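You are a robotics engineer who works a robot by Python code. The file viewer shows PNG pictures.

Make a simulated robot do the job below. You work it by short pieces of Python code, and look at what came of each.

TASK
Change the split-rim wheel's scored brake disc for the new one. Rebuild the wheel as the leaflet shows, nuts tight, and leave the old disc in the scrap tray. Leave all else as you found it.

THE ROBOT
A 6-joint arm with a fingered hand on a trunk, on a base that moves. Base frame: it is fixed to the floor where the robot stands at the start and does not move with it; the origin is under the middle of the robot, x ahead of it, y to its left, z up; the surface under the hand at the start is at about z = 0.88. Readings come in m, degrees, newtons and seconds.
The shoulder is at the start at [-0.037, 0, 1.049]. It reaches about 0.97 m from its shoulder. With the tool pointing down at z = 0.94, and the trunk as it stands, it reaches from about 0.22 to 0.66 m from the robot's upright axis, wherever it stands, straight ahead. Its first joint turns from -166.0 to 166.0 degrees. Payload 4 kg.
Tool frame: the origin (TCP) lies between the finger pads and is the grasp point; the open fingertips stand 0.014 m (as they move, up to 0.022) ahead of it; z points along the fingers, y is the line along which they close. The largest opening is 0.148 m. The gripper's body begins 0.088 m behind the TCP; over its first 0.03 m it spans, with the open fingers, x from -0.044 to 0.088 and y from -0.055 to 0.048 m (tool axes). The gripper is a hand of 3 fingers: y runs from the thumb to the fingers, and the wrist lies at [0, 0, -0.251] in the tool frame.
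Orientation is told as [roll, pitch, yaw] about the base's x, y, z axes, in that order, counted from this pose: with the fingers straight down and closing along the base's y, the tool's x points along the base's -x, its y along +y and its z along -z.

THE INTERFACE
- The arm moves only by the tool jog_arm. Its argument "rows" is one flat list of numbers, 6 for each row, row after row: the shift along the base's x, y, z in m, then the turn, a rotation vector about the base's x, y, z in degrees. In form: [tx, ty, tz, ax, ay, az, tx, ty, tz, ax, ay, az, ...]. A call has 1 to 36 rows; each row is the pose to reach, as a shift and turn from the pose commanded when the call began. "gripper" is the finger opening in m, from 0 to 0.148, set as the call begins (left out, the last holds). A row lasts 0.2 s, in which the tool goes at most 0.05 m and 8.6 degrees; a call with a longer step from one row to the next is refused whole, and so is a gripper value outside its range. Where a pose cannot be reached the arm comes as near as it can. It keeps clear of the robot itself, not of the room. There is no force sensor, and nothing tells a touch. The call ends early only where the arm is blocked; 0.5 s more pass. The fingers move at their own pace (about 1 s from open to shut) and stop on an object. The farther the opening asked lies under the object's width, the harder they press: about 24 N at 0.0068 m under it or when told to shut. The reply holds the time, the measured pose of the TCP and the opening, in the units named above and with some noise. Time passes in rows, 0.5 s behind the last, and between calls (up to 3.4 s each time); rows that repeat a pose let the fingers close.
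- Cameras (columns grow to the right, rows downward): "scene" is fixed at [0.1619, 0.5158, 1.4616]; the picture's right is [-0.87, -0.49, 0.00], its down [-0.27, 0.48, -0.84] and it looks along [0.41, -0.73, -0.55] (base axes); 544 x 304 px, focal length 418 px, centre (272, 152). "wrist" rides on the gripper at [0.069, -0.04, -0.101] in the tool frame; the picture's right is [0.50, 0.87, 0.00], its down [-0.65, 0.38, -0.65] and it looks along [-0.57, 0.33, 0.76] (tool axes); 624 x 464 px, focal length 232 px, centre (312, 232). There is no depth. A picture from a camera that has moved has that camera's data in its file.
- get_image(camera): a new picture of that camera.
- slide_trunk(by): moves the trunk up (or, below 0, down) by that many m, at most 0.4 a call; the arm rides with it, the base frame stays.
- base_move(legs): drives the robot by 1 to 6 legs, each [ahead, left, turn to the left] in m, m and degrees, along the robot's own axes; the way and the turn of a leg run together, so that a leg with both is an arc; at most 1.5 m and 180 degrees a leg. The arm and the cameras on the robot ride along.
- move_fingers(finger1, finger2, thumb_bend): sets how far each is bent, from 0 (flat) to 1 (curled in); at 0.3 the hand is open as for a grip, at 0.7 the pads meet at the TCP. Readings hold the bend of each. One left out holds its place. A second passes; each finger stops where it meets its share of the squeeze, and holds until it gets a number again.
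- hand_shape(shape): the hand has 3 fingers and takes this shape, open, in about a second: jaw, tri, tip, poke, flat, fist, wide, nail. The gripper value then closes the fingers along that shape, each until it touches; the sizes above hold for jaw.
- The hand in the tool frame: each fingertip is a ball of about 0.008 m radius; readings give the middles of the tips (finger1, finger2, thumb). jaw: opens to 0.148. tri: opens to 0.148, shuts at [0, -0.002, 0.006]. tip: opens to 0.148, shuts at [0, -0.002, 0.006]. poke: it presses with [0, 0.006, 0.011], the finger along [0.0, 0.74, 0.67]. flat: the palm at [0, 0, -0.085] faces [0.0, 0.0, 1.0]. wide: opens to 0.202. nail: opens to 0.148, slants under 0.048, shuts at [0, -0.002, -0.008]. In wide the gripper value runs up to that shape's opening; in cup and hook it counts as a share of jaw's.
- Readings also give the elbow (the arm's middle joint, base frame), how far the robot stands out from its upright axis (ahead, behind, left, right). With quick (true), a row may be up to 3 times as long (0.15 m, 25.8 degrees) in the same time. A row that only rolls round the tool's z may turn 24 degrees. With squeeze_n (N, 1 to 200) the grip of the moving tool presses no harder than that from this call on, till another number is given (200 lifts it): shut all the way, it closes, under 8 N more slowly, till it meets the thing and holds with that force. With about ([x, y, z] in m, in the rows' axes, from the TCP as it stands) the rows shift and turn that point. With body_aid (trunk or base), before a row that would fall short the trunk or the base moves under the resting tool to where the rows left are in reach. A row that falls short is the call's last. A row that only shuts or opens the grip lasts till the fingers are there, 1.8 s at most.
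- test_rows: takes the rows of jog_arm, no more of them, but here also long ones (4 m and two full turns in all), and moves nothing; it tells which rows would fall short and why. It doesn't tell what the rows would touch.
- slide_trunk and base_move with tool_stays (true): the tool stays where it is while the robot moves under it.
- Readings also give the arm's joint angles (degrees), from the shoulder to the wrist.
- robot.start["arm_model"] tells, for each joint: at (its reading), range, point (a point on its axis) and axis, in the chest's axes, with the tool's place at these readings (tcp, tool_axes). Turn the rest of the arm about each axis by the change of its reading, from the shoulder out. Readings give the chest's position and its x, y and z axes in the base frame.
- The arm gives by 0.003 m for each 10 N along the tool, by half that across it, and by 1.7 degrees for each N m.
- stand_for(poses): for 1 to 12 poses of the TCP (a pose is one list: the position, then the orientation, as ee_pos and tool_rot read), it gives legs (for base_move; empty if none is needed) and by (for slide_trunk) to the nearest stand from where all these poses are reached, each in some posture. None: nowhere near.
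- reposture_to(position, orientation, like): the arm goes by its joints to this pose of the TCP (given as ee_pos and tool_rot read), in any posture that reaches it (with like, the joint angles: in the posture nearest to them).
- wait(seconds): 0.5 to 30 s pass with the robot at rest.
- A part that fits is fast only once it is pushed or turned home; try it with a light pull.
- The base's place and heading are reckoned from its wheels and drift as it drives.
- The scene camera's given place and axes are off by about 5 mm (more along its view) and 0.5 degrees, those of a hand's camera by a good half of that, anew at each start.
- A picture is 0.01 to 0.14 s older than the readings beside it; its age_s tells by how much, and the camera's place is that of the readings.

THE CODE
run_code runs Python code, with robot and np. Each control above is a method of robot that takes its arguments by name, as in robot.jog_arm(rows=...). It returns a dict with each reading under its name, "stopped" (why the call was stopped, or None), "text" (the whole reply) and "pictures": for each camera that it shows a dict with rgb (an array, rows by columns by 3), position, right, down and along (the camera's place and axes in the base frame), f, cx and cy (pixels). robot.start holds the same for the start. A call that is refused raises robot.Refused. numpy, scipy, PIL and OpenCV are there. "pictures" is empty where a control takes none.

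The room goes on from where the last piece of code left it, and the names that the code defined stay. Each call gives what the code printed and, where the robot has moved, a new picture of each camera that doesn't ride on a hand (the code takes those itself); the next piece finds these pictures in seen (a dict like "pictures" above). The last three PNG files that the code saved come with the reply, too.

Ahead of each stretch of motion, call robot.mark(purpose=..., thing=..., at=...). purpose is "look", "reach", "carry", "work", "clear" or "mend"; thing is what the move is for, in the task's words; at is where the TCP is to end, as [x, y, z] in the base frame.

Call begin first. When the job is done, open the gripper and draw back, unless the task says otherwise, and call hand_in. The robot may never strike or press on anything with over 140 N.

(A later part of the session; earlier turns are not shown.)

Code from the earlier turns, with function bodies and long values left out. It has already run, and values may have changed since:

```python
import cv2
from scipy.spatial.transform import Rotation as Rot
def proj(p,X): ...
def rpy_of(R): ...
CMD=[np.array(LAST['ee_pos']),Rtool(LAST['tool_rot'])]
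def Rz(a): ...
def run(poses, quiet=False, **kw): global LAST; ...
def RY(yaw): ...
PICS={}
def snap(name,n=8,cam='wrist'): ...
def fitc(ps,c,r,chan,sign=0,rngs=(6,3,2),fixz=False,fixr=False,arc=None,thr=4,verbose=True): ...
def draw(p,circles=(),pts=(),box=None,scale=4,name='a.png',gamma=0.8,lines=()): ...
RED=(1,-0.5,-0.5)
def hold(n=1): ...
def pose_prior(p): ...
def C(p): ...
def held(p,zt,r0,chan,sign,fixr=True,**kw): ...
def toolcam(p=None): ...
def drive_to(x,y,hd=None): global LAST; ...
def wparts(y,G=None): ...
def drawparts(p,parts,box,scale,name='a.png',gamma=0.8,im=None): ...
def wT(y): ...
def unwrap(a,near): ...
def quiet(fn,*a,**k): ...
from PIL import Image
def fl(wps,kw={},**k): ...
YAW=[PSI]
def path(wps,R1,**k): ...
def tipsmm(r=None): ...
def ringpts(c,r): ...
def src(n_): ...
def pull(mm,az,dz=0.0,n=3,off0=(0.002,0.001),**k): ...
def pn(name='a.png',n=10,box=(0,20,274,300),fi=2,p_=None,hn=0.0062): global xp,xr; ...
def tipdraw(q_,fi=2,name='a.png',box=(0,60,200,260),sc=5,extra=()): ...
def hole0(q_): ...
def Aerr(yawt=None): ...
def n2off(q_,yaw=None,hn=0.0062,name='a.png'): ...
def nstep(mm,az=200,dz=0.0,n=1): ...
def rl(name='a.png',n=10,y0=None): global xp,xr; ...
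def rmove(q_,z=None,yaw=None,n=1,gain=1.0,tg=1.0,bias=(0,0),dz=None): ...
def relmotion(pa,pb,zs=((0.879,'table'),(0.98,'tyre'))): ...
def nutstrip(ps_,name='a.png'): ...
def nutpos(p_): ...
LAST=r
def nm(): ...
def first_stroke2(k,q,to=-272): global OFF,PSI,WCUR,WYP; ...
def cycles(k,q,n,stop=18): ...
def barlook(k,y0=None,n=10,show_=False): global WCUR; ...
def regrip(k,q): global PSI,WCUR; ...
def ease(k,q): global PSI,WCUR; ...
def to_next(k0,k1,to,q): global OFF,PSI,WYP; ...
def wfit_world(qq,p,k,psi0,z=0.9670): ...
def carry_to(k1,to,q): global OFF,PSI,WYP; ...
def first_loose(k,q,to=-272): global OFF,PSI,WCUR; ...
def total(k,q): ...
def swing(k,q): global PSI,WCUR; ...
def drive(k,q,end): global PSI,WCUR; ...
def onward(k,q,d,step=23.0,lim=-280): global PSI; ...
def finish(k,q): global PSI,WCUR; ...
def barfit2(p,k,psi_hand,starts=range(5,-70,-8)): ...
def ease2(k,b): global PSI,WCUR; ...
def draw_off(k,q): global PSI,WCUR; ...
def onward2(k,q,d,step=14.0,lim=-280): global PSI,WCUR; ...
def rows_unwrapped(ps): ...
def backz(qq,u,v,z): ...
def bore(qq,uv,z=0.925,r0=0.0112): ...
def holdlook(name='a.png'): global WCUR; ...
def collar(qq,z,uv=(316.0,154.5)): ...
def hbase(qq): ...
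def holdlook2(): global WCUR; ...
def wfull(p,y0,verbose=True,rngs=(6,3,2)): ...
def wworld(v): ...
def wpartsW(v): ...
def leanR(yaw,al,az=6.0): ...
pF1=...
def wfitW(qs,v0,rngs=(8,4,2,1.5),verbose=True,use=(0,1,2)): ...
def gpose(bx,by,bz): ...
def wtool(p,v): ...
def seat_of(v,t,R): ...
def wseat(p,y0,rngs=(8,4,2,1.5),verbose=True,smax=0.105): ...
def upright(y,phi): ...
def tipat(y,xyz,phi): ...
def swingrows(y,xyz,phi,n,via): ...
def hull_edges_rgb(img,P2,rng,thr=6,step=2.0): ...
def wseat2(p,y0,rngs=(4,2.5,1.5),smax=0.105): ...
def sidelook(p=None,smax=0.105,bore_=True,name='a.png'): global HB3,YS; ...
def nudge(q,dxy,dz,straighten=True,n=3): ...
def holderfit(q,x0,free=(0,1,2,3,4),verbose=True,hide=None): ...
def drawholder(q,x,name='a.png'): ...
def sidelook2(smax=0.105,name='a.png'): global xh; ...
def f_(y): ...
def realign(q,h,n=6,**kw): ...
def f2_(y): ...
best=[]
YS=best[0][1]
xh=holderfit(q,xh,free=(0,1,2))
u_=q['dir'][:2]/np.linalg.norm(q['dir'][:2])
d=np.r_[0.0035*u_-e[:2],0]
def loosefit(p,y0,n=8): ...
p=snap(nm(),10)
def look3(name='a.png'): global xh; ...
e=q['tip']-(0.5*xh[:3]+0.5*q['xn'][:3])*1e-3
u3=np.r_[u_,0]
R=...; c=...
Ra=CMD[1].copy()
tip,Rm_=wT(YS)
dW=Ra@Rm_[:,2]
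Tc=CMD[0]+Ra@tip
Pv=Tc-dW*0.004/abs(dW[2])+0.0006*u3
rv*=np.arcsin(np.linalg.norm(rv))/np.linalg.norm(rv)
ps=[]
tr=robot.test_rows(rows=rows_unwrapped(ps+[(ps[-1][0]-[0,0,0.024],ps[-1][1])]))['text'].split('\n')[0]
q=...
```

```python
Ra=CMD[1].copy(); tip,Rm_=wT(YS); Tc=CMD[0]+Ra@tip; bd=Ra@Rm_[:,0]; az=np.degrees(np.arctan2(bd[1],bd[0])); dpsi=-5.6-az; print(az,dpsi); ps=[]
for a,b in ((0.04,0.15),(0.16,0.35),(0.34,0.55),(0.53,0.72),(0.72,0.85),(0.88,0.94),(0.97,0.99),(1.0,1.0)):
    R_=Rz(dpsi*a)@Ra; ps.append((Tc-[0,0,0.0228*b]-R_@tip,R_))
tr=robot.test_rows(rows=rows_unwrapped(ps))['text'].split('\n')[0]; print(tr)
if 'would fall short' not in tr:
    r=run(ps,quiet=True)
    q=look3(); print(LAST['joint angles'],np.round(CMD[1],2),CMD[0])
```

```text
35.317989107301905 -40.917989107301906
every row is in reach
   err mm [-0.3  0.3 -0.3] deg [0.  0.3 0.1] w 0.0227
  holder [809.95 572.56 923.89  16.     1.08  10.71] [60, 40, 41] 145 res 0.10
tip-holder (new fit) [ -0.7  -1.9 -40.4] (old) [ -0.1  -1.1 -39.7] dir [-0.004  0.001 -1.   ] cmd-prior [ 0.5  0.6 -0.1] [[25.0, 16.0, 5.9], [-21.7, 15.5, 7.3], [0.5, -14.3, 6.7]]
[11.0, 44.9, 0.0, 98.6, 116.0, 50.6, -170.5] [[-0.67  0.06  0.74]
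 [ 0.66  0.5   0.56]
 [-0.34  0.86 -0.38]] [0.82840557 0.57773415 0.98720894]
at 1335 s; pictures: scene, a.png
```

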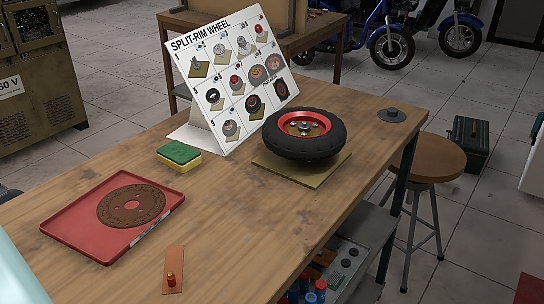

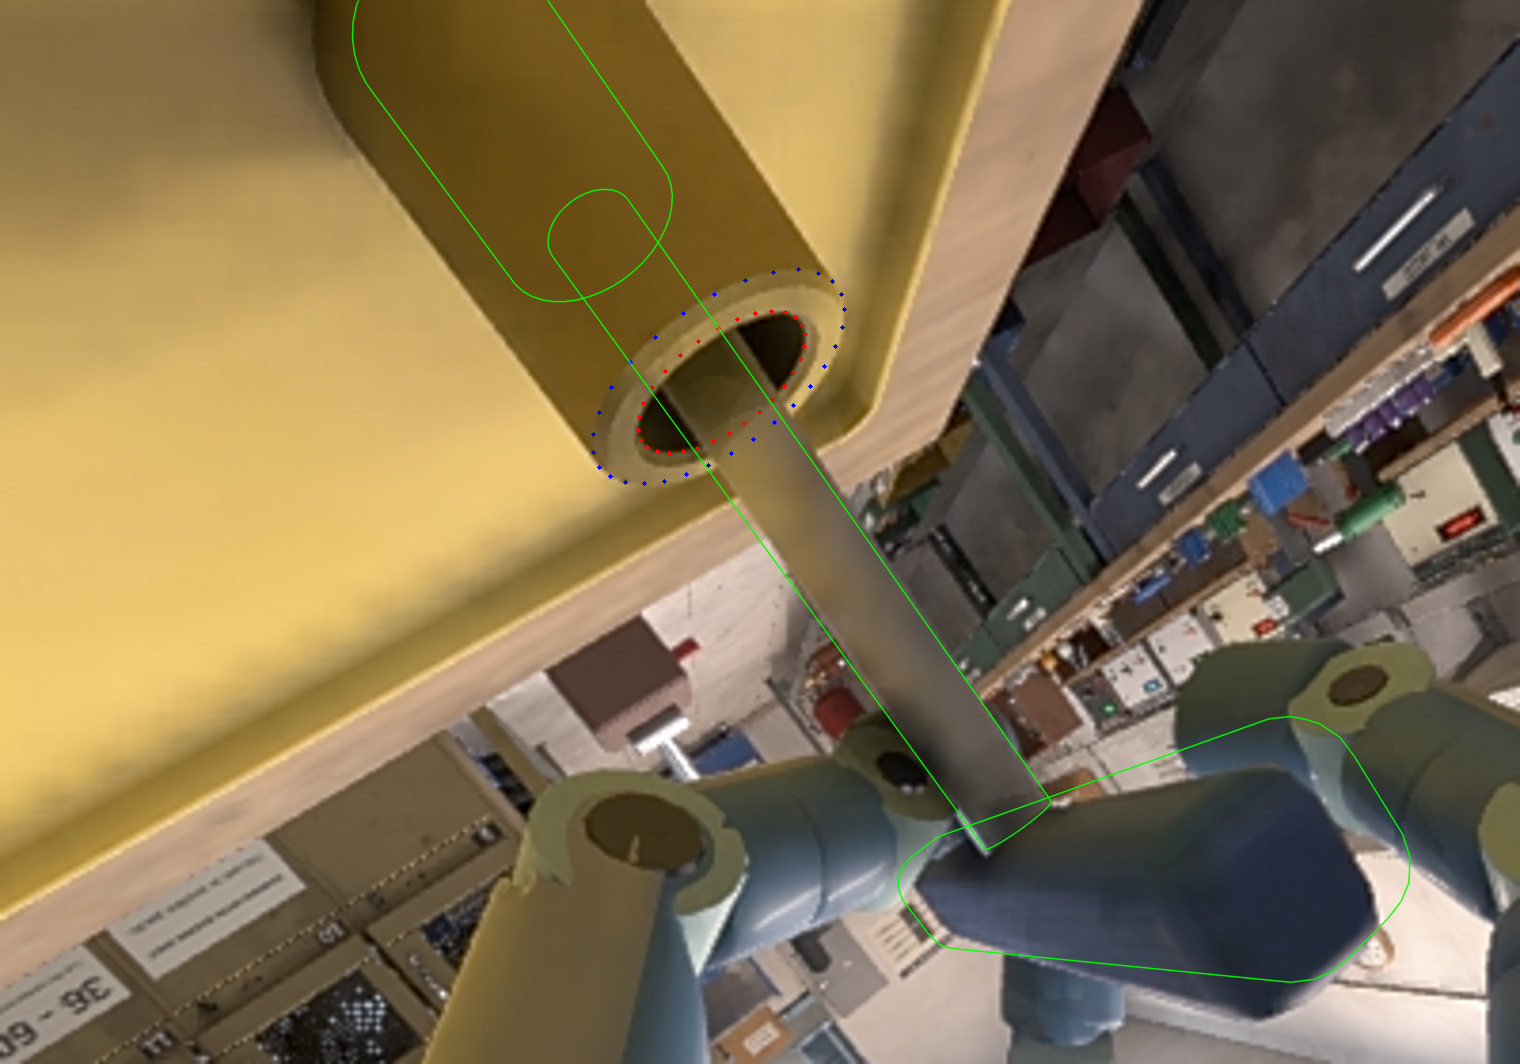

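```python
c=CMD[0].copy(); R=CMD[1].copy(); zb=R[:,2]
robot.mark(purpose='clear',thing='T-handle wrench in its holder',at=[float(x) for x in c-0.085*zb])
ps=[(c,R),(c,R),(c-0.002*zb,R),(c-0.010*zb,R),(c-0.025*zb,R),(c-0.046*zb,R),(c-0.068*zb,R),(c-0.085*zb,R)]
tr=robot.test_rows(rows=rows_unwrapped(ps))['text'].split('\n')[0]; print(tr)
if 'would fall short' in tr:
    R2=Rz(7)@R; ps=ps[:4]+[(c-d_*zb,Rz(a_)@R) for d_,a_ in ((0.025,1.5),(0.046,4),(0.068,7),(0.085,10))]
    tr=robot.test_rows(rows=rows_unwrapped(ps))['text'].split('\n')[0]; print(tr)
if 'would fall short' not in tr:
    r=run(ps,quiet=True,gripper=0.08,squeeze_n=200); print(tipsmm(),LAST['joint angles'])
    p=snap(nm(),8); q=C(p); Image.fromarray(p['rgb']).resize((1248,928),Image.LANCZOS).save('a.png')
    vh=wfitW([q],np.r_[809.5,572.3,988,84.4,89.9,0],use=(0,),rngs=(14,8,4,2)); c_,Rw_=wworld(vh); print(c_,np.round(Rw_,2),np.degrees(np.arctan2(Rw_[1,0],Rw_[0,0])))
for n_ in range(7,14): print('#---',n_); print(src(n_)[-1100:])
```

```text
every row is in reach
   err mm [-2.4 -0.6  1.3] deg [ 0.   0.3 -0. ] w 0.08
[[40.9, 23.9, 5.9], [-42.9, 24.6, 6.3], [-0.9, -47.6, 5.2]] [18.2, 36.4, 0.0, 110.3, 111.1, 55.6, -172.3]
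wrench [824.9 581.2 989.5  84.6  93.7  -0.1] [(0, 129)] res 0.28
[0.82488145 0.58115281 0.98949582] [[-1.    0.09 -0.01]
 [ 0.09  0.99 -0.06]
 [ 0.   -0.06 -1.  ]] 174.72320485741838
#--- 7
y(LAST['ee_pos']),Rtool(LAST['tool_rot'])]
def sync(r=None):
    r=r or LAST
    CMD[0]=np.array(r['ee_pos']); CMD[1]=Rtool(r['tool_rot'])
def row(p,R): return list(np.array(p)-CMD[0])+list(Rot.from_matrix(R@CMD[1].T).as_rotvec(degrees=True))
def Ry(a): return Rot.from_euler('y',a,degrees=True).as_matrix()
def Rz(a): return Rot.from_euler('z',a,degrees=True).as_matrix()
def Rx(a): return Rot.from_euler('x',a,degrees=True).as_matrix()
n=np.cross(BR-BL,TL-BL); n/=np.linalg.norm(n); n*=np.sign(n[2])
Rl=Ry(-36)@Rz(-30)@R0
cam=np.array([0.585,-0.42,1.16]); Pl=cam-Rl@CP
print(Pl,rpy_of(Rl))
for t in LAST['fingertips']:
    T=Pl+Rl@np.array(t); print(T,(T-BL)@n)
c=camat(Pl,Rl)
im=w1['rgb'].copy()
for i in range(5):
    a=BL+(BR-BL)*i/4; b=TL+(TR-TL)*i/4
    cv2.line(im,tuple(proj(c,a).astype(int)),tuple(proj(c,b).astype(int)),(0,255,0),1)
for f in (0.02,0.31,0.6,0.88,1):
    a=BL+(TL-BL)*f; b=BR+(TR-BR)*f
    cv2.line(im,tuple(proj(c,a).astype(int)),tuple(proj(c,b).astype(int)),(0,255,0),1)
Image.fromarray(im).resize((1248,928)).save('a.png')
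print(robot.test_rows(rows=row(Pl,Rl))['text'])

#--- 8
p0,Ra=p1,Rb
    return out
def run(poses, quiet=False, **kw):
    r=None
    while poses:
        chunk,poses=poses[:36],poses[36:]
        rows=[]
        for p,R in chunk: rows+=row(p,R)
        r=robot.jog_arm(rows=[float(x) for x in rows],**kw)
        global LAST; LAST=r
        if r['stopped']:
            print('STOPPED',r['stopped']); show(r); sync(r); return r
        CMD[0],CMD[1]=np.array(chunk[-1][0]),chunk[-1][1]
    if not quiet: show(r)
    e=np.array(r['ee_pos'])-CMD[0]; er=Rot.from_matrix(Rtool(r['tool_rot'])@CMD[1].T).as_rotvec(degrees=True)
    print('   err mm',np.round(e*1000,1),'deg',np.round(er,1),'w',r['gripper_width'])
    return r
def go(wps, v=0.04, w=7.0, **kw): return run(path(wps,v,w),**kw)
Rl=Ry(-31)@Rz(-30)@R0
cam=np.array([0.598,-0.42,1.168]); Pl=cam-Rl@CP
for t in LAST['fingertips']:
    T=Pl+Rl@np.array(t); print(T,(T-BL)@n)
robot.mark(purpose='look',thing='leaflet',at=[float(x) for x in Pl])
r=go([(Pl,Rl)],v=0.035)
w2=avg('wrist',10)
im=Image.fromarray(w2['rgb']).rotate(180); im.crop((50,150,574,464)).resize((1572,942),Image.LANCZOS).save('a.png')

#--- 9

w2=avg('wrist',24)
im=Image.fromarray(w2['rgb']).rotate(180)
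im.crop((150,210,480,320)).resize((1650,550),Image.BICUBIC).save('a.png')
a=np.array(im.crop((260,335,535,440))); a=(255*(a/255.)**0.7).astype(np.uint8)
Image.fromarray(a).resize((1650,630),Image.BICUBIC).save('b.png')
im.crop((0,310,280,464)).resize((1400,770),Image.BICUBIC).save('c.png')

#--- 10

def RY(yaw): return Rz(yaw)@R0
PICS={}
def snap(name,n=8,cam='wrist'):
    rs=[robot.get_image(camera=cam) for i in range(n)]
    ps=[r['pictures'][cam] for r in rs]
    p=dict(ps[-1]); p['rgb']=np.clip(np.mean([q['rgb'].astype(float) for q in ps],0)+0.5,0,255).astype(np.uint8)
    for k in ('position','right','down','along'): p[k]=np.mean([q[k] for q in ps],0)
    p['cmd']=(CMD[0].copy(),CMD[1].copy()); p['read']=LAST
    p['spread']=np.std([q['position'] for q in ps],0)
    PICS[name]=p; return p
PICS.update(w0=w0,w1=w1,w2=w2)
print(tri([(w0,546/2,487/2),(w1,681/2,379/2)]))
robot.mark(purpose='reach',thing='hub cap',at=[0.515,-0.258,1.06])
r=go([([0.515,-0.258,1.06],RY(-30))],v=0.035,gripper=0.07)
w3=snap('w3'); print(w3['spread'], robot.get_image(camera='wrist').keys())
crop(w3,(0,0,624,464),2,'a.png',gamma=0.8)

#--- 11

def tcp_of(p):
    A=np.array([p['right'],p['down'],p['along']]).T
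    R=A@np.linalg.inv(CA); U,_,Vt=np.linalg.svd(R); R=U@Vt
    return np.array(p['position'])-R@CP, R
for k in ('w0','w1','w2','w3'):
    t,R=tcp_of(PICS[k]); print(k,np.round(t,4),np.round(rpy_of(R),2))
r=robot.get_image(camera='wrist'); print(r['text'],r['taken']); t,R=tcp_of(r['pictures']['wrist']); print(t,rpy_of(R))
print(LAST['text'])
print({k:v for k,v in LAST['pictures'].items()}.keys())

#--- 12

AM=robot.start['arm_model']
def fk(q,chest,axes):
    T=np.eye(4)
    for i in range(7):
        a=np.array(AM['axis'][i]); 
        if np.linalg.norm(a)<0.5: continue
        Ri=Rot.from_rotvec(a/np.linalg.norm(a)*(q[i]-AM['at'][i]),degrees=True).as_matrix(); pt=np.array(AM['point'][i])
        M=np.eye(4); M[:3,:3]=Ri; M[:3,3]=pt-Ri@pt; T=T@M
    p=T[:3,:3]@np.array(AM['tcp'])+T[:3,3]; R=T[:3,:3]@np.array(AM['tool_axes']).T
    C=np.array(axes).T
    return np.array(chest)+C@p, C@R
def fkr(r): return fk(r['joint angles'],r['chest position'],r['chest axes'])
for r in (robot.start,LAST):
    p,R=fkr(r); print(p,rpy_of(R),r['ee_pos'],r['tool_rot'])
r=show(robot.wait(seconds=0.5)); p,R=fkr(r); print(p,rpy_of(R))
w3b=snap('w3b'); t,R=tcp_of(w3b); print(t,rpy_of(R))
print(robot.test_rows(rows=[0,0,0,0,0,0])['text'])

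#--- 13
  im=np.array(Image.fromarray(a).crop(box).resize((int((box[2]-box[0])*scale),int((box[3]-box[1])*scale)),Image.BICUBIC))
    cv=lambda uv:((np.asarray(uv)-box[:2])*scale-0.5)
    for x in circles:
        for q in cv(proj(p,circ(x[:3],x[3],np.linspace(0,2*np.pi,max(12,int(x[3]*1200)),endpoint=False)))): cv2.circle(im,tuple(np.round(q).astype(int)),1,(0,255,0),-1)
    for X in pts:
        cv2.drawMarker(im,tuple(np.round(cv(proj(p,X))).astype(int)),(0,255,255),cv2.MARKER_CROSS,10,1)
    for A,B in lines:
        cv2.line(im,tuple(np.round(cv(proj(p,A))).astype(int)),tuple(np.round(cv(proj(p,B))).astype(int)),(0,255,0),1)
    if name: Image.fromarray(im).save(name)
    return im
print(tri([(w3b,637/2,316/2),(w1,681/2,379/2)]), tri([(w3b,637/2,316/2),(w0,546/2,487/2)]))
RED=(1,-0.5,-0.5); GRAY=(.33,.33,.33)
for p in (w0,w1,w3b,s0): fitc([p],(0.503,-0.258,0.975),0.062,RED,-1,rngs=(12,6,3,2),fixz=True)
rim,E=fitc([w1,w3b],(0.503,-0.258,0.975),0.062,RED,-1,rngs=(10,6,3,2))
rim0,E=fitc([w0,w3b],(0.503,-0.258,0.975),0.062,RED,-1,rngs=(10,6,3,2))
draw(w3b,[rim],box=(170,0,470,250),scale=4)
at 1338 s; pictures: scene, a.png
```

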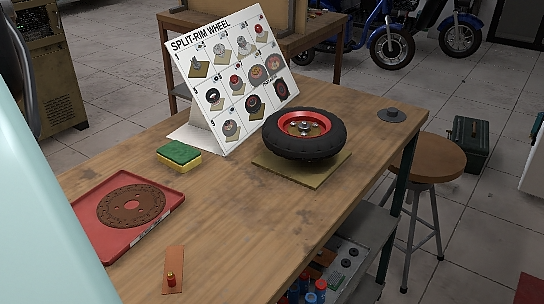

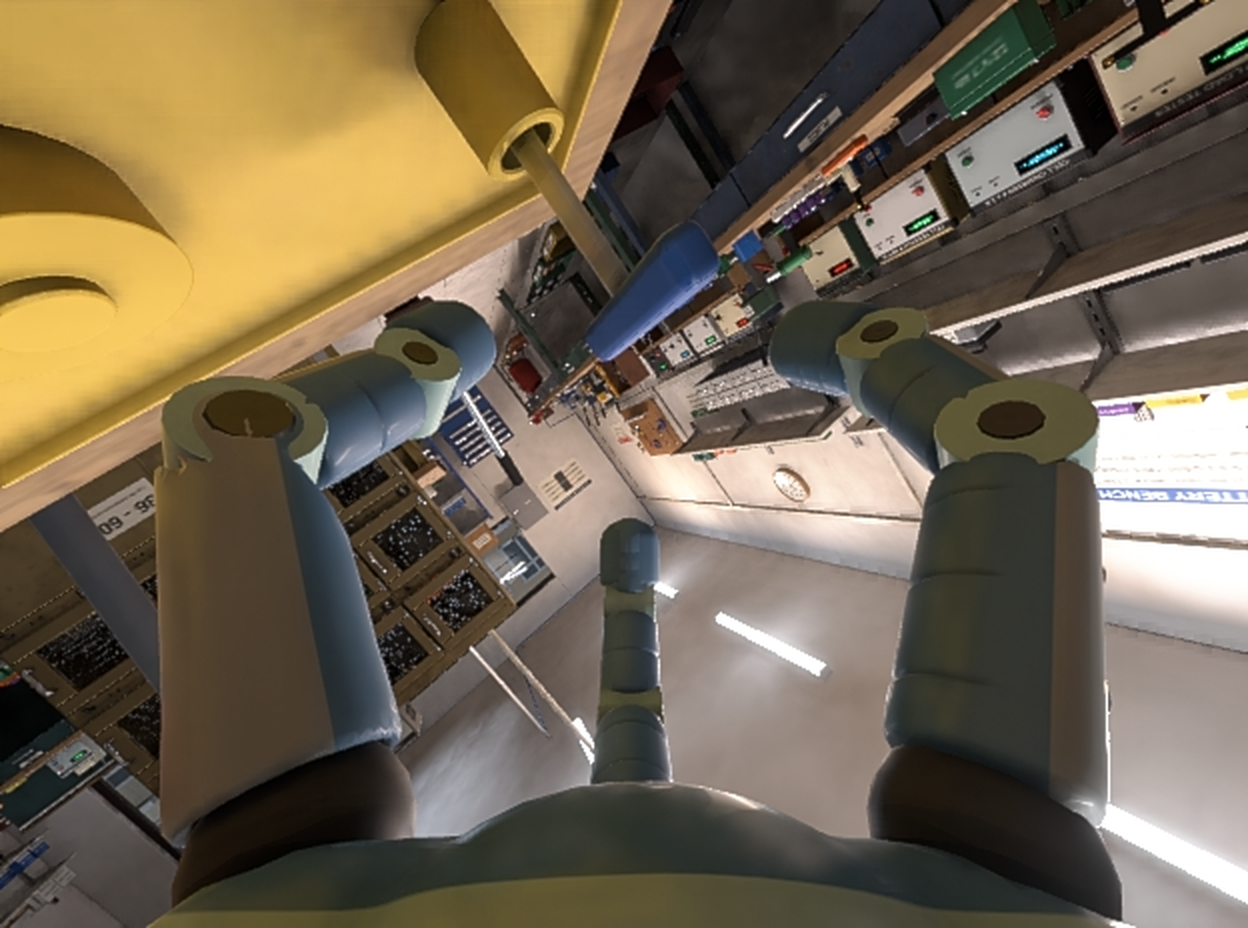

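```python
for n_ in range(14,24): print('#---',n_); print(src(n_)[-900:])
bx,by,bh=LAST['robot x, y, heading']; PC=np.array([bx+0.310,by-0.515,1.06])
ps=path([(CMD[0]+[-0.03,-0.06,0.045],0.15),([0.64,0.22,1.08],0.62),(PC,1.0)],RY(-150),vmax=0.048,v0=0.012,v1=0.012,acc=0.014,rad=0.08)
print(len(ps),robot.test_rows(rows=rows_unwrapped(ps))['text'][:300])
```

```text
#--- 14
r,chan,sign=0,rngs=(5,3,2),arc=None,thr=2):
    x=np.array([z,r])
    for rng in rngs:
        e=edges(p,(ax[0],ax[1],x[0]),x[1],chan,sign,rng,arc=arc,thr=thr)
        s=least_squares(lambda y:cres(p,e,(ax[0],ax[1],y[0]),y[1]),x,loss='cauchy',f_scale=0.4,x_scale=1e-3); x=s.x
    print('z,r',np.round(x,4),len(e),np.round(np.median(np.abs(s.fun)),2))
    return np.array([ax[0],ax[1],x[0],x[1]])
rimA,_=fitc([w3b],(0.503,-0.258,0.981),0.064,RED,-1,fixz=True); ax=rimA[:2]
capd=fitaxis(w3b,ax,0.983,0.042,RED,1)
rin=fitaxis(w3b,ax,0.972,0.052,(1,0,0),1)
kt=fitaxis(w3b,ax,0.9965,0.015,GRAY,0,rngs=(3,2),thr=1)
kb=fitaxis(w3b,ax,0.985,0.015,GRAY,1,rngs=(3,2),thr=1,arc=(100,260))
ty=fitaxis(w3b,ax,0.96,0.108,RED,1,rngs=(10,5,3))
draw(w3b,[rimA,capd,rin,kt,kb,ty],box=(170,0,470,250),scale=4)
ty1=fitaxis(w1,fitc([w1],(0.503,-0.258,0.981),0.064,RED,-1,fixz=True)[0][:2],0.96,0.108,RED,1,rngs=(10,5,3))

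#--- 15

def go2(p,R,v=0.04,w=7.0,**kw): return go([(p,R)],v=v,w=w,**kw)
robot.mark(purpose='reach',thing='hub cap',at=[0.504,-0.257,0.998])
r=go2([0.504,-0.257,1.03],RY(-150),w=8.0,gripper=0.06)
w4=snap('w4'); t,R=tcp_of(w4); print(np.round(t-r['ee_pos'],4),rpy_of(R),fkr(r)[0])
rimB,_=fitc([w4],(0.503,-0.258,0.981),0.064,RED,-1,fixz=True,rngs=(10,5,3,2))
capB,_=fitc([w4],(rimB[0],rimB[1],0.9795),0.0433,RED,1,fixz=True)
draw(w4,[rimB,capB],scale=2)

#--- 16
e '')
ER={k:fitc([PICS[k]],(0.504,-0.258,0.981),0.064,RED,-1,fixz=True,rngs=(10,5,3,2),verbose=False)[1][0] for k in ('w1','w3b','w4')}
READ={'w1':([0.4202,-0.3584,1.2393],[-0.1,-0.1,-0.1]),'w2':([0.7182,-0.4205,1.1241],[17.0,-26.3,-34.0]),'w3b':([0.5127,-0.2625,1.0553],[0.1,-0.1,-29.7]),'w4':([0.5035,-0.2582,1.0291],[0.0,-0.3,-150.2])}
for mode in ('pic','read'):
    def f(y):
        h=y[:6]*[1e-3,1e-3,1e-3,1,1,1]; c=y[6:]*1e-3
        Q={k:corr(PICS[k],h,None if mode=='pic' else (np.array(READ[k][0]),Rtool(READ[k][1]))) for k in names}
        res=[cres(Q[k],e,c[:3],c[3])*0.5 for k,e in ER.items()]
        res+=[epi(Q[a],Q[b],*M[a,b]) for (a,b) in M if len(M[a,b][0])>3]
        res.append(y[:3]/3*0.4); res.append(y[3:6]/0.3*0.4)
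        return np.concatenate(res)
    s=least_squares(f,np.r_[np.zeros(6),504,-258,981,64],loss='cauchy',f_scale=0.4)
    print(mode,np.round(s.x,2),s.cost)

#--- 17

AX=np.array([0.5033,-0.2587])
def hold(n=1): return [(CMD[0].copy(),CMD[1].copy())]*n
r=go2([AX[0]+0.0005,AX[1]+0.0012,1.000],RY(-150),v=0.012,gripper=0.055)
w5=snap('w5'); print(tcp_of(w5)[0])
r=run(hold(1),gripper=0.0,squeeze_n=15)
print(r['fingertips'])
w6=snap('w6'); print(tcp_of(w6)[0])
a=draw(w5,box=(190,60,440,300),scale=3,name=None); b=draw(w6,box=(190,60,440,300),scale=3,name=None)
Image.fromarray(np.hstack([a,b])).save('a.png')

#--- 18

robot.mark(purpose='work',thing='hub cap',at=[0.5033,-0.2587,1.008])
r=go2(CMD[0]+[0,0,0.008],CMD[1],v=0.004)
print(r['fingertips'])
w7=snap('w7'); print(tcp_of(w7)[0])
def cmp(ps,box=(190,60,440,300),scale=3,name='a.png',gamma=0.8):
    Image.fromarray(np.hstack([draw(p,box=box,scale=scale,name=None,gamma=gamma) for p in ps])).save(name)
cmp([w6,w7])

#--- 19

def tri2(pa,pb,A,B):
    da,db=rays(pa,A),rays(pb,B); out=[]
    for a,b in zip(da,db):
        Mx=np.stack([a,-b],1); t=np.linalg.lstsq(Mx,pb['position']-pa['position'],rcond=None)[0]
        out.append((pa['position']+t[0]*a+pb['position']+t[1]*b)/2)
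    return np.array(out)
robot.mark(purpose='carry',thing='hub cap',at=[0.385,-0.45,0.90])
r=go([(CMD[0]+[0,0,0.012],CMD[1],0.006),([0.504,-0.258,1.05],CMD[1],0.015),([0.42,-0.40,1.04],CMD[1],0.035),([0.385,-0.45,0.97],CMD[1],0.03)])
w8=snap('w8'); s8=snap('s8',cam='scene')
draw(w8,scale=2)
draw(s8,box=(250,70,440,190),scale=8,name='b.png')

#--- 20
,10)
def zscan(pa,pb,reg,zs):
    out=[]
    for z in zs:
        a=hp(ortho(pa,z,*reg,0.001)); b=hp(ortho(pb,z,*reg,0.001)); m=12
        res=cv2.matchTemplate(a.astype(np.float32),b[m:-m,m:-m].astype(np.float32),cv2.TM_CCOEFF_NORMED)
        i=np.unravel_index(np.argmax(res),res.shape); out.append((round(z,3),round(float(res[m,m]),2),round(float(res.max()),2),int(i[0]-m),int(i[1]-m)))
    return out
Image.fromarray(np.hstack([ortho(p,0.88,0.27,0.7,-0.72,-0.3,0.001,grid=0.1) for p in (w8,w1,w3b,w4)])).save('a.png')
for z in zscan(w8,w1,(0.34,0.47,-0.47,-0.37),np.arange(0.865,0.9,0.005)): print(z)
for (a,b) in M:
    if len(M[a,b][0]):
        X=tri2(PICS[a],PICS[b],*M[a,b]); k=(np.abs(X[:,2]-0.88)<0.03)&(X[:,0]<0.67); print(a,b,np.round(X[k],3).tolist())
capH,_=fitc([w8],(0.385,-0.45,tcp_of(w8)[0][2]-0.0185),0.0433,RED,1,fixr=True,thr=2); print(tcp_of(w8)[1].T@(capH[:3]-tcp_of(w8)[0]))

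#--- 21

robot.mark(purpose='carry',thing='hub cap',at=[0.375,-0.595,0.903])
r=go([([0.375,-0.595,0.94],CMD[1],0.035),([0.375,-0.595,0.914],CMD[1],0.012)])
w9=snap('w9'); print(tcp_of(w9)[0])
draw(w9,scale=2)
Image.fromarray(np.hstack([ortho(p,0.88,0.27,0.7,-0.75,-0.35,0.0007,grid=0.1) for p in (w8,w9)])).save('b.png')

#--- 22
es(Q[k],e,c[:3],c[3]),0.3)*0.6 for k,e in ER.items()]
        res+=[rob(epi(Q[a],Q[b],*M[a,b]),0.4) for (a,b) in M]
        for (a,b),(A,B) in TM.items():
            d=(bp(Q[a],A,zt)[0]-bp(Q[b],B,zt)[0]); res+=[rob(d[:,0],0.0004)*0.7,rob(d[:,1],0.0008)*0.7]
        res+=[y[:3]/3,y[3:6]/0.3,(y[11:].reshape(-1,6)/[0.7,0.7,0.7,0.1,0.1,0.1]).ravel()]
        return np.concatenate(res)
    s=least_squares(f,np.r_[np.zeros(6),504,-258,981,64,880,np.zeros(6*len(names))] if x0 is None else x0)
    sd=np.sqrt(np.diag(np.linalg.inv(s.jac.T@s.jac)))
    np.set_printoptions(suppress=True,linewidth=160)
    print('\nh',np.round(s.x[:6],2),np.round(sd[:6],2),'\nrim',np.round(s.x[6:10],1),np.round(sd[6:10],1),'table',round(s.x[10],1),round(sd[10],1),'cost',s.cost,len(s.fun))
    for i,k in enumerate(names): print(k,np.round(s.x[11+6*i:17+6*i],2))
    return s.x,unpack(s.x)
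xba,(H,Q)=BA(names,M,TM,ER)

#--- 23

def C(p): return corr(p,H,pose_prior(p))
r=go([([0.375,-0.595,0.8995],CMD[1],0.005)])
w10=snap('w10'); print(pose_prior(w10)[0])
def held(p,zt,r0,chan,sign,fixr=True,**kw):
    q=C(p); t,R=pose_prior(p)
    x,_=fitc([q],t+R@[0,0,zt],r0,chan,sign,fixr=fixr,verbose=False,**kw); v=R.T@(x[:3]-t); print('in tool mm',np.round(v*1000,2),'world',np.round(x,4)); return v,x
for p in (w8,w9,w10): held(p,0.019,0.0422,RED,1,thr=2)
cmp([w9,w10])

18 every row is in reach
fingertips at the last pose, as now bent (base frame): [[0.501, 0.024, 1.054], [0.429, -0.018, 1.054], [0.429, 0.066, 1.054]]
at 1338 s; pictures: scene
```

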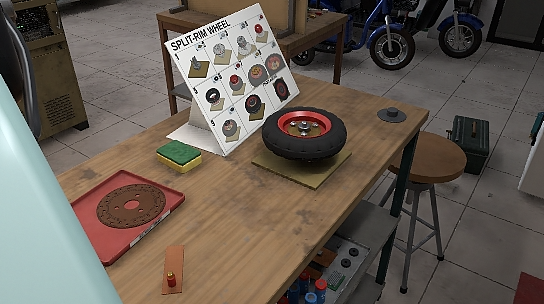

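```python
robot.mark(purpose='reach',thing='hub cap',at=[0.389,-0.584,0.9005])
r=run(ps,quiet=True,gripper=0.06); YAW[0]=-150.0; print(LAST['joint angles'],LAST['stands out'])
if not r['stopped']:
    r=drive_to(0.083,-0.052)
    YAW[0]=unwrap(rpy_of(CMD[1])[2],-150)
    p=snap(nm(),10); Image.fromarray(p['rgb']).resize((1248,928),Image.LANCZOS).save('a.png')
    Image.fromarray(np.hstack([PICS['w5']['rgb'],pF1['rgb']])).save('b.png'); print(PICS['w5']['read']['shape'],PICS['w5']['read']['bend'],pF1['read']['bend'])
```

```text
err mm [0.3 2.1 0.3] deg [0.  0.1 0.1] w 0.0603
[59.3, 37.4, 0.0, 72.7, 5.3, 67.0, -1.0] [0.379, 0.26, 0.352, 0.58]
t 1347.7 stopped None pos [0.4001, -0.552, 1.0598] rot [0.0, -0.1, -149.6] w 0.0603 bend [0.54, 0.54, 0.54]
   q [59.2, 37.5, 0.0, 72.7, 5.3, 66.9, -1.0] base [0.0849, -0.0488, 0.6] trunk [-0.299, 0.018] out [0.38, 0.26, 0.353, 0.58]
   aim - reading mm [-1.  -0.2 -0.2]
jaw [0.55, 0.55, 0.55] [0.55, 0.55, 0.55]
at 1348 s; pictures: scene, a.png, b.png
```

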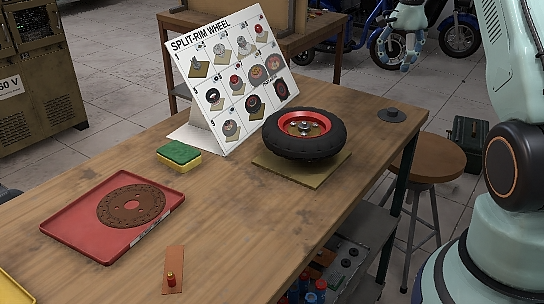

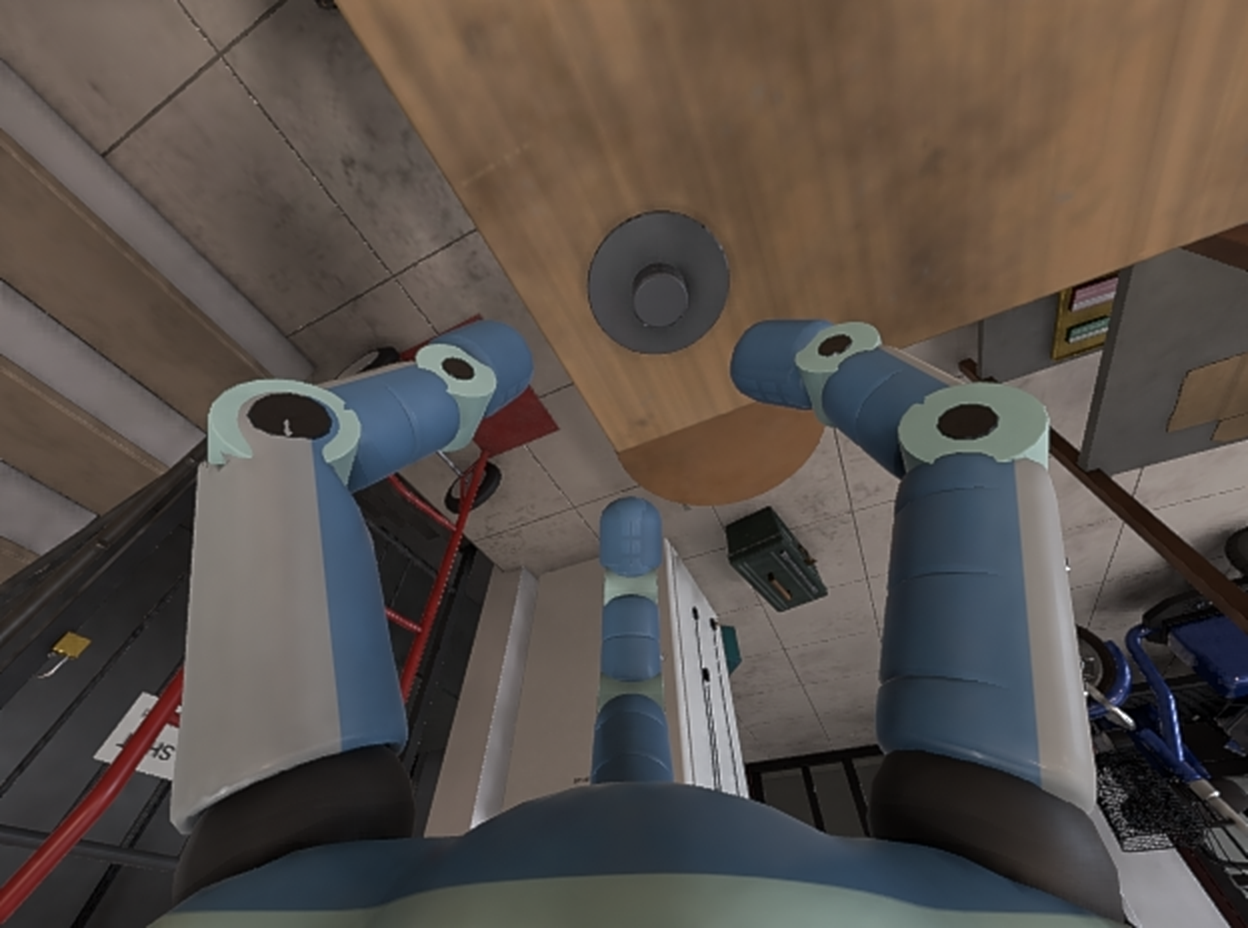

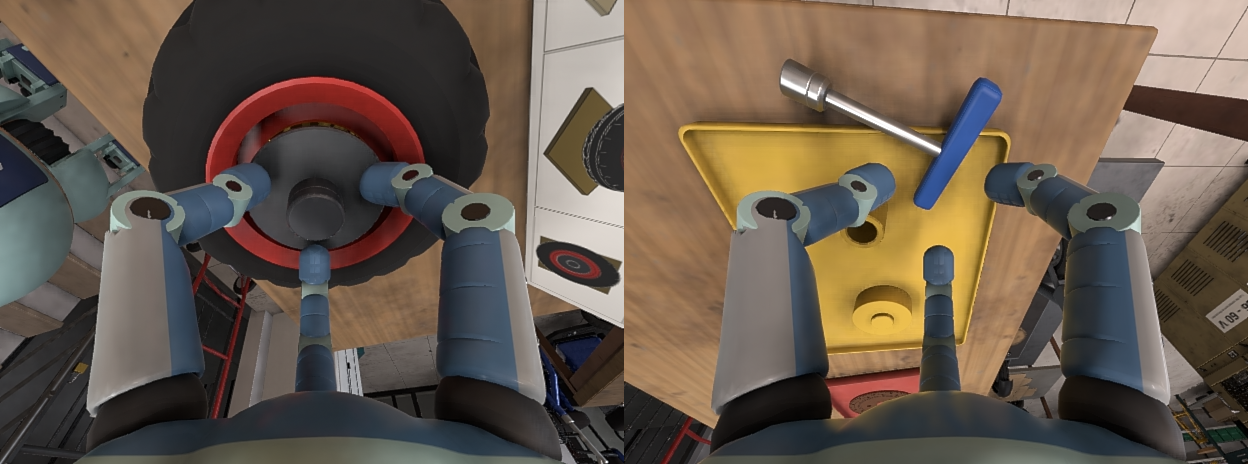

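```python
q=C(p); xc,_=fitc([q],backz(q,659/2,282/2,0.8815),0.0422,RED,1,rngs=(6,3,2),fixz=True,thr=2)
for k_ in ('w9','w10','w6','w7','w8'):
    print(k_,PICS[k_]['read']['gripper_width'],tipsmm(PICS[k_]['read']),end=' '); held(PICS[k_],0.019,0.0422,RED,1,thr=2)
CAPXY=xc[:2].copy(); t,R=pose_prior(p); b_=(CMD[0]-t)[:2]*0.5
robot.mark(purpose='reach',thing='hub cap',at=[float(CAPXY[0]),float(CAPXY[1]),0.9005])
r=fl([(np.r_[CAPXY+b_,0.965],-150),(np.r_[CAPXY+b_,0.926],-150,0.02)],vmax=0.04,v0=0.01,v1=0.008,acc=0.012,rad=0.03,kw=dict(gripper=0.055))
p=snap(nm(),8); q=C(p); t,R=pose_prior(p); xc,_=fitc([q],np.r_[CAPXY,0.8815],0.0422,RED,1,rngs=(8,4,2),fixr=True,thr=2); print('cap in tool',np.round(R.T@(xc[:3]-t)*1000,1))
draw(q,[xc],box=(170,60,460,320),scale=4);
```

```text
circle [ 0.4032 -0.5831  0.8815  0.0422] n [90] med res px 0.1
w9 0.0262 [[18.6, 11.1, 5.9], [-16.7, 10.9, 6.2], [0.3, -20.5, 5.1]] in tool mm [ 1.28 -0.56 19.92] world [ 0.3742 -0.5956  0.8937  0.0422]
w10 0.0267 [[18.6, 11.1, 5.9], [-16.7, 10.9, 6.2], [0.3, -20.5, 5.1]] in tool mm [ 1.86 -0.71 17.69] world [ 0.3754 -0.5951  0.8826  0.0422]
w6 0.0279 [[19.2, 10.0, 5.0], [-16.7, 10.4, 5.0], [0.1, -22.0, 4.9]] in tool mm [ 1.47 -1.07 16.91] world [ 0.5031 -0.2591  0.9817  0.0422]
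w7 0.0274 [[17.6, 10.9, 5.7], [-18.2, 8.5, 6.1], [-0.3, -21.9, 6.6]] in tool mm [ 1.05 -1.14 18.35] world [ 0.5044 -0.2584  0.9896  0.0422]
w8 0.0276 [[17.6, 10.9, 5.7], [-16.7, 9.9, 5.7], [-0.3, -21.9, 6.6]] in tool mm [ 1.19 -0.97 18.89] world [ 0.3856 -0.4495  0.9476  0.0422]
   err mm [-2.4  1.4  0.3] deg [ 0.   0.1 -0.1] w 0.0532
   rows 7 t 1349.4 pos [0.4005, -0.5815, 0.9263] rot [-0.1, -0.1, -150.1] bend [0.55, 0.55, 0.56] q7 -1.9
circle [ 0.4022 -0.5823  0.8829  0.0422] n [71] med res px 0.12
cap in tool [ 1.2  0.9 43. ]
at 1349 s; pictures: scene, a.png
```

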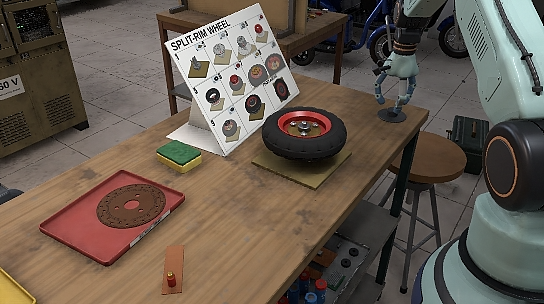

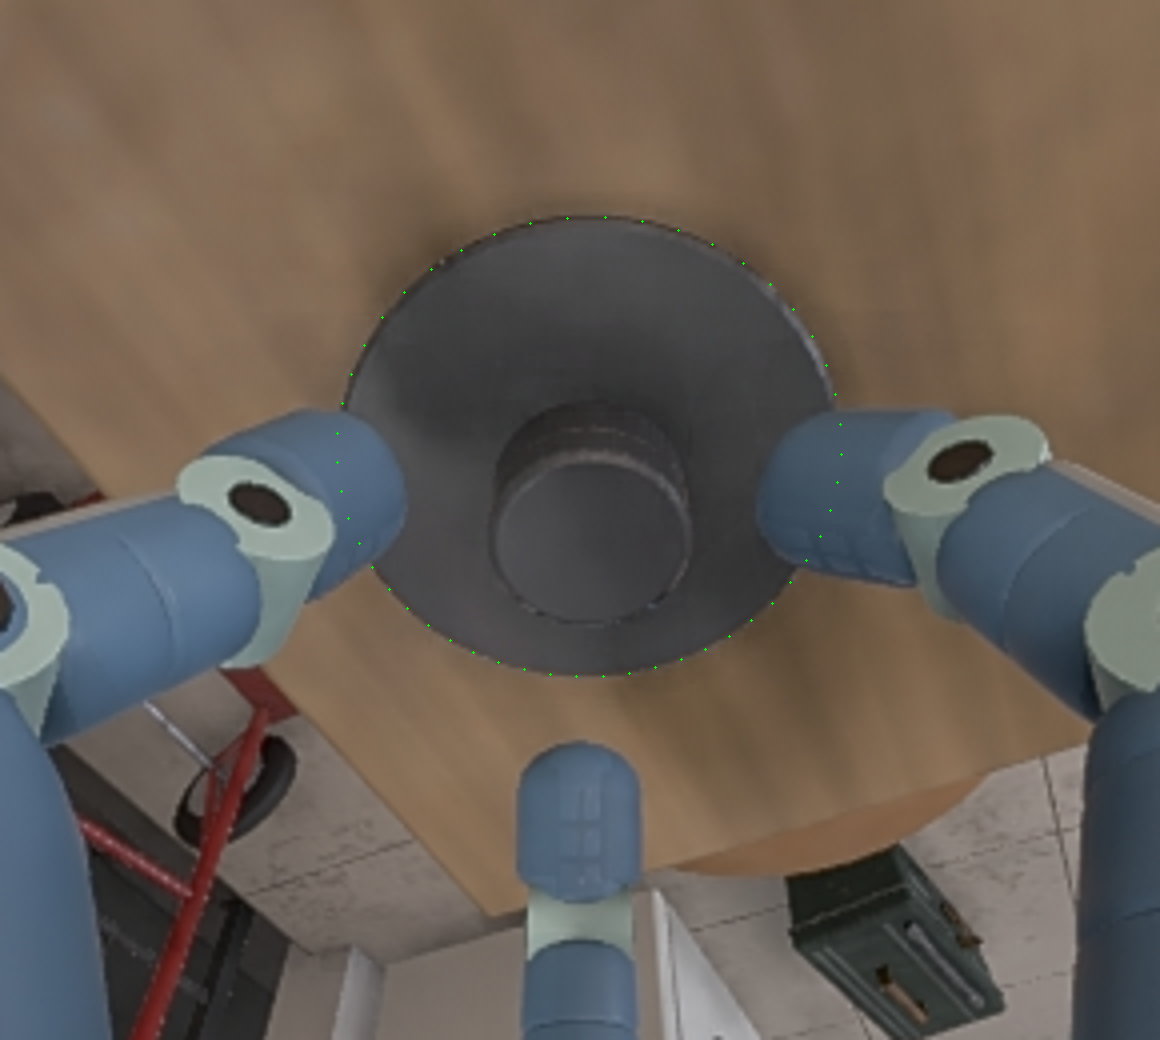

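```python
c=CMD[0].copy(); R=CMD[1].copy(); d=R@np.array([0,0.0014,0.0258])
r=run([(c+d*f_,R) for f_ in (0.3,0.68,0.92,1.0)],quiet=True)
r=run(hold(1),quiet=True,gripper=0.0,squeeze_n=15); print(tipsmm(),r['gripper_width'])
p=snap(nm(),6); v,x=held(p,0.018,0.0422,RED,1,thr=2)
if 0.024<r['gripper_width']<0.031 and 0.015<v[2]<0.0195:
    AXn=xc[:2]+Rz(0.4)[:2,:2]@[0.1277,0.336]; print(AXn)
    robot.mark(purpose='carry',thing='hub cap',at=[float(AXn[0]),float(AXn[1]),1.0])
    c=CMD[0].copy()
    r=fl([(c+[0,0,0.03],-150,0.015),(np.r_[c[0]+0.03,c[1]+0.09,1.045],-150),(np.r_[AXn+[-0.005,-0.012],1.045],-150),(np.r_[AXn,1.028],-150,0.012)],vmax=0.04,v0=0.005,v1=0.005,acc=0.009,rad=0.05)
    p=snap(nm(),10); q=C(p); t,R=pose_prior(p); print(tipsmm(),r['gripper_width'])
    xr_,_=fitc([q],np.r_[AXn,0.9835],0.0624,RED,-1,fixr=True,rngs=(14,8,4,2))
    v,x=held(p,0.018,0.0422,RED,1,thr=2)
    draw(q,[xr_,x],box=(150,40,480,320),scale=4)
```

```text
err mm [-0.2 -0.3  0.3] deg [ 0.1  0.2 -0.1] w 0.0534
   err mm [ 0.  -0.7  0.4] deg [ 0.1  0.  -0.1] w 0.0305
[[18.0, 9.6, 6.9], [-20.9, 11.6, 5.7], [0.0, -24.8, 5.2]] 0.0305
in tool mm [-1.01 -1.69 17.1 ] world [ 0.4016 -0.5839  0.8829  0.0422]
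[ 0.52751629 -0.24540468]
   err mm [-0.7 -1.6 -0.1] deg [-0.   0.2 -0.1] w 0.0309
   rows 17 t 1355.7 pos [0.5268, -0.247, 1.0279] rot [-0.1, -0.2, -150.1] bend [0.65, 0.63, 0.61] q7 33.4
[[16.2, 9.1, 5.1], [-18.9, 11.2, 4.3], [0.2, -22.3, 5.0]] 0.0309
circle [ 0.519  -0.2432  0.9832  0.0624] n [56] med res px 0.09
in tool mm [-1.53 -1.44 16.24] world [ 0.5239 -0.2479  1.0118  0.0422]
at 1356 s; pictures: scene, a.png
```

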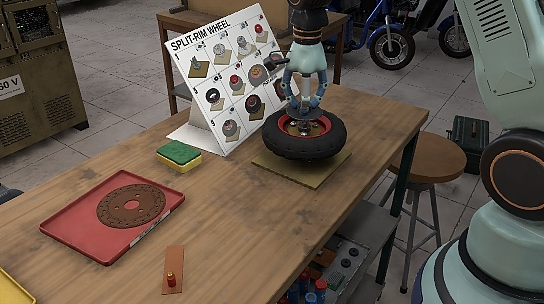

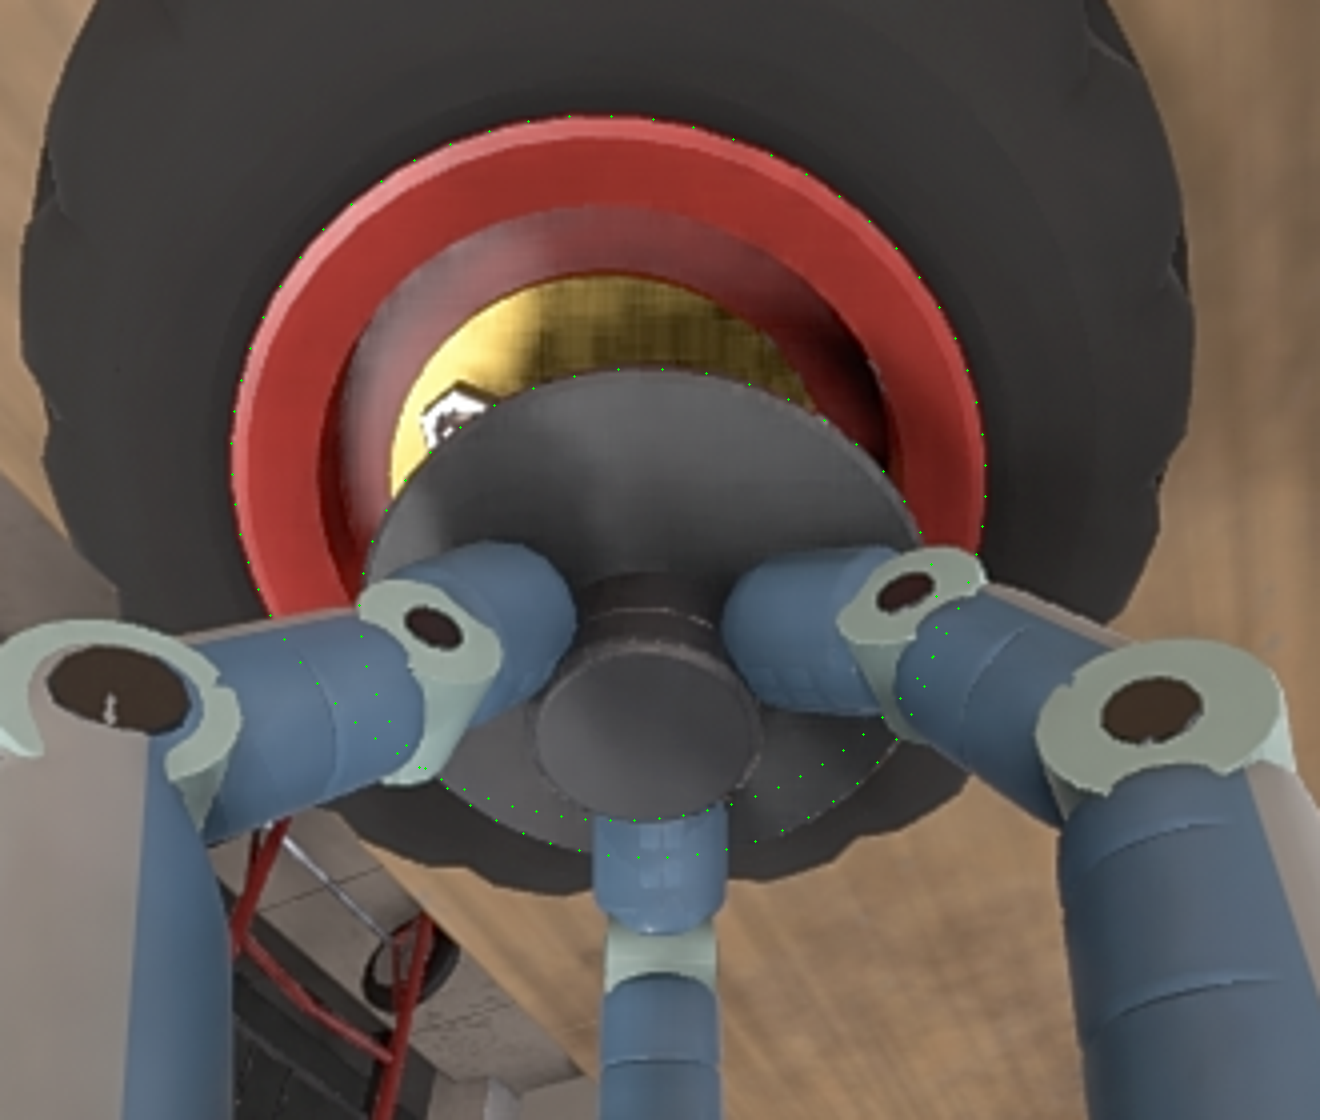

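```python
def caprim(p,axy,zc=None,show_=None):
    q=C(p); t,R=pose_prior(p)
    a,Ea=fitc([q],np.r_[axy,0.9835],0.0624,RED,-1,fixr=True,rngs=(6,4,2),verbose=False)
    c0=t+R@[0,-0.001,0.017] if zc is None else np.r_[a[:2],zc]
    b,Eb=fitc([q],c0,0.0422,RED,1,fixr=True,thr=2,verbose=False)
    print('  cap-rim mm',np.round((b[:3]-a[:3])*1000,2),len(Ea[0]),len(Eb[0]),'rim',np.round(a[:3],4),'cap in tool',np.round(R.T@(b[:3]-t)*1000,1),'cmd-prior',np.round((p['cmd'][0]-t)*1000,1))
    if show_: draw(q,[a,b],box=(170,50,460,310),scale=4,name=show_)
    return a,b
for k_,zc in (('w4',0.9817),('w5',0.9817),('w6',None),('w7',None)): print(k_,end=''); caprim(PICS[k_],[0.5031,-0.2591],zc)
AXn=xr_[:2].copy(); a,b=caprim(p,AXn)
c=CMD[0].copy(); R=CMD[1].copy(); d=np.r_[a[:2]-b[:2],0]; dz=(a[2]+0.0125)-b[2]
r=run([(c+d*f_+[0,0,dz*g_],R) for f_,g_ in ((0.4,0.2),(0.85,0.55),(1.0,0.87),(1.0,1.0))],quiet=True)
p=snap(nm(),10); a,b=caprim(p,AXn,show_='a.png')
```

```text
w4  cap-rim mm [ 0.1   0.22 -1.15] 75 72 rim [ 0.503  -0.2586  0.9838] cap in tool [ 0.  -0.2 46.4] cmd-prior [0.6 1.4 0.9]
w5  cap-rim mm [ 0.12  0.2  -1.2 ] 69 68 rim [ 0.503  -0.2594  0.9838] cap in tool [ 1.3 -0.9 17.9] cmd-prior [ 1.3  3.1 -0.5]
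w6  cap-rim mm [ 0.15  0.1  -1.15] 70 61 rim [ 0.5029 -0.2592  0.9829] cap in tool [ 1.5 -1.1 16.9] cmd-prior [1.4 3.2 1.4]
w7  cap-rim mm [1.15 0.57 5.85] 70 63 rim [ 0.5033 -0.2589  0.9837] cap in tool [ 1.1 -1.1 18.4] cmd-prior [-0.3  2.3  0.1]
  cap-rim mm [ 4.84 -4.71 28.7 ] 56 36 rim [ 0.519  -0.2432  0.9832] cap in tool [-1.5 -1.4 16.2] cmd-prior [ 1.5  3.  -0.1]
   err mm [0.4 0.3 0.3] deg [ 0.1  0.2 -0.1] w 0.0309
  cap-rim mm [ 1.18  0.86 12.65] 67 63 rim [ 0.5194 -0.2416  0.9829] cap in tool [-1.8 -1.4 16.1] cmd-prior [-0.2  0.4  0.2]
at 1357 s; pictures: scene, a.png
```

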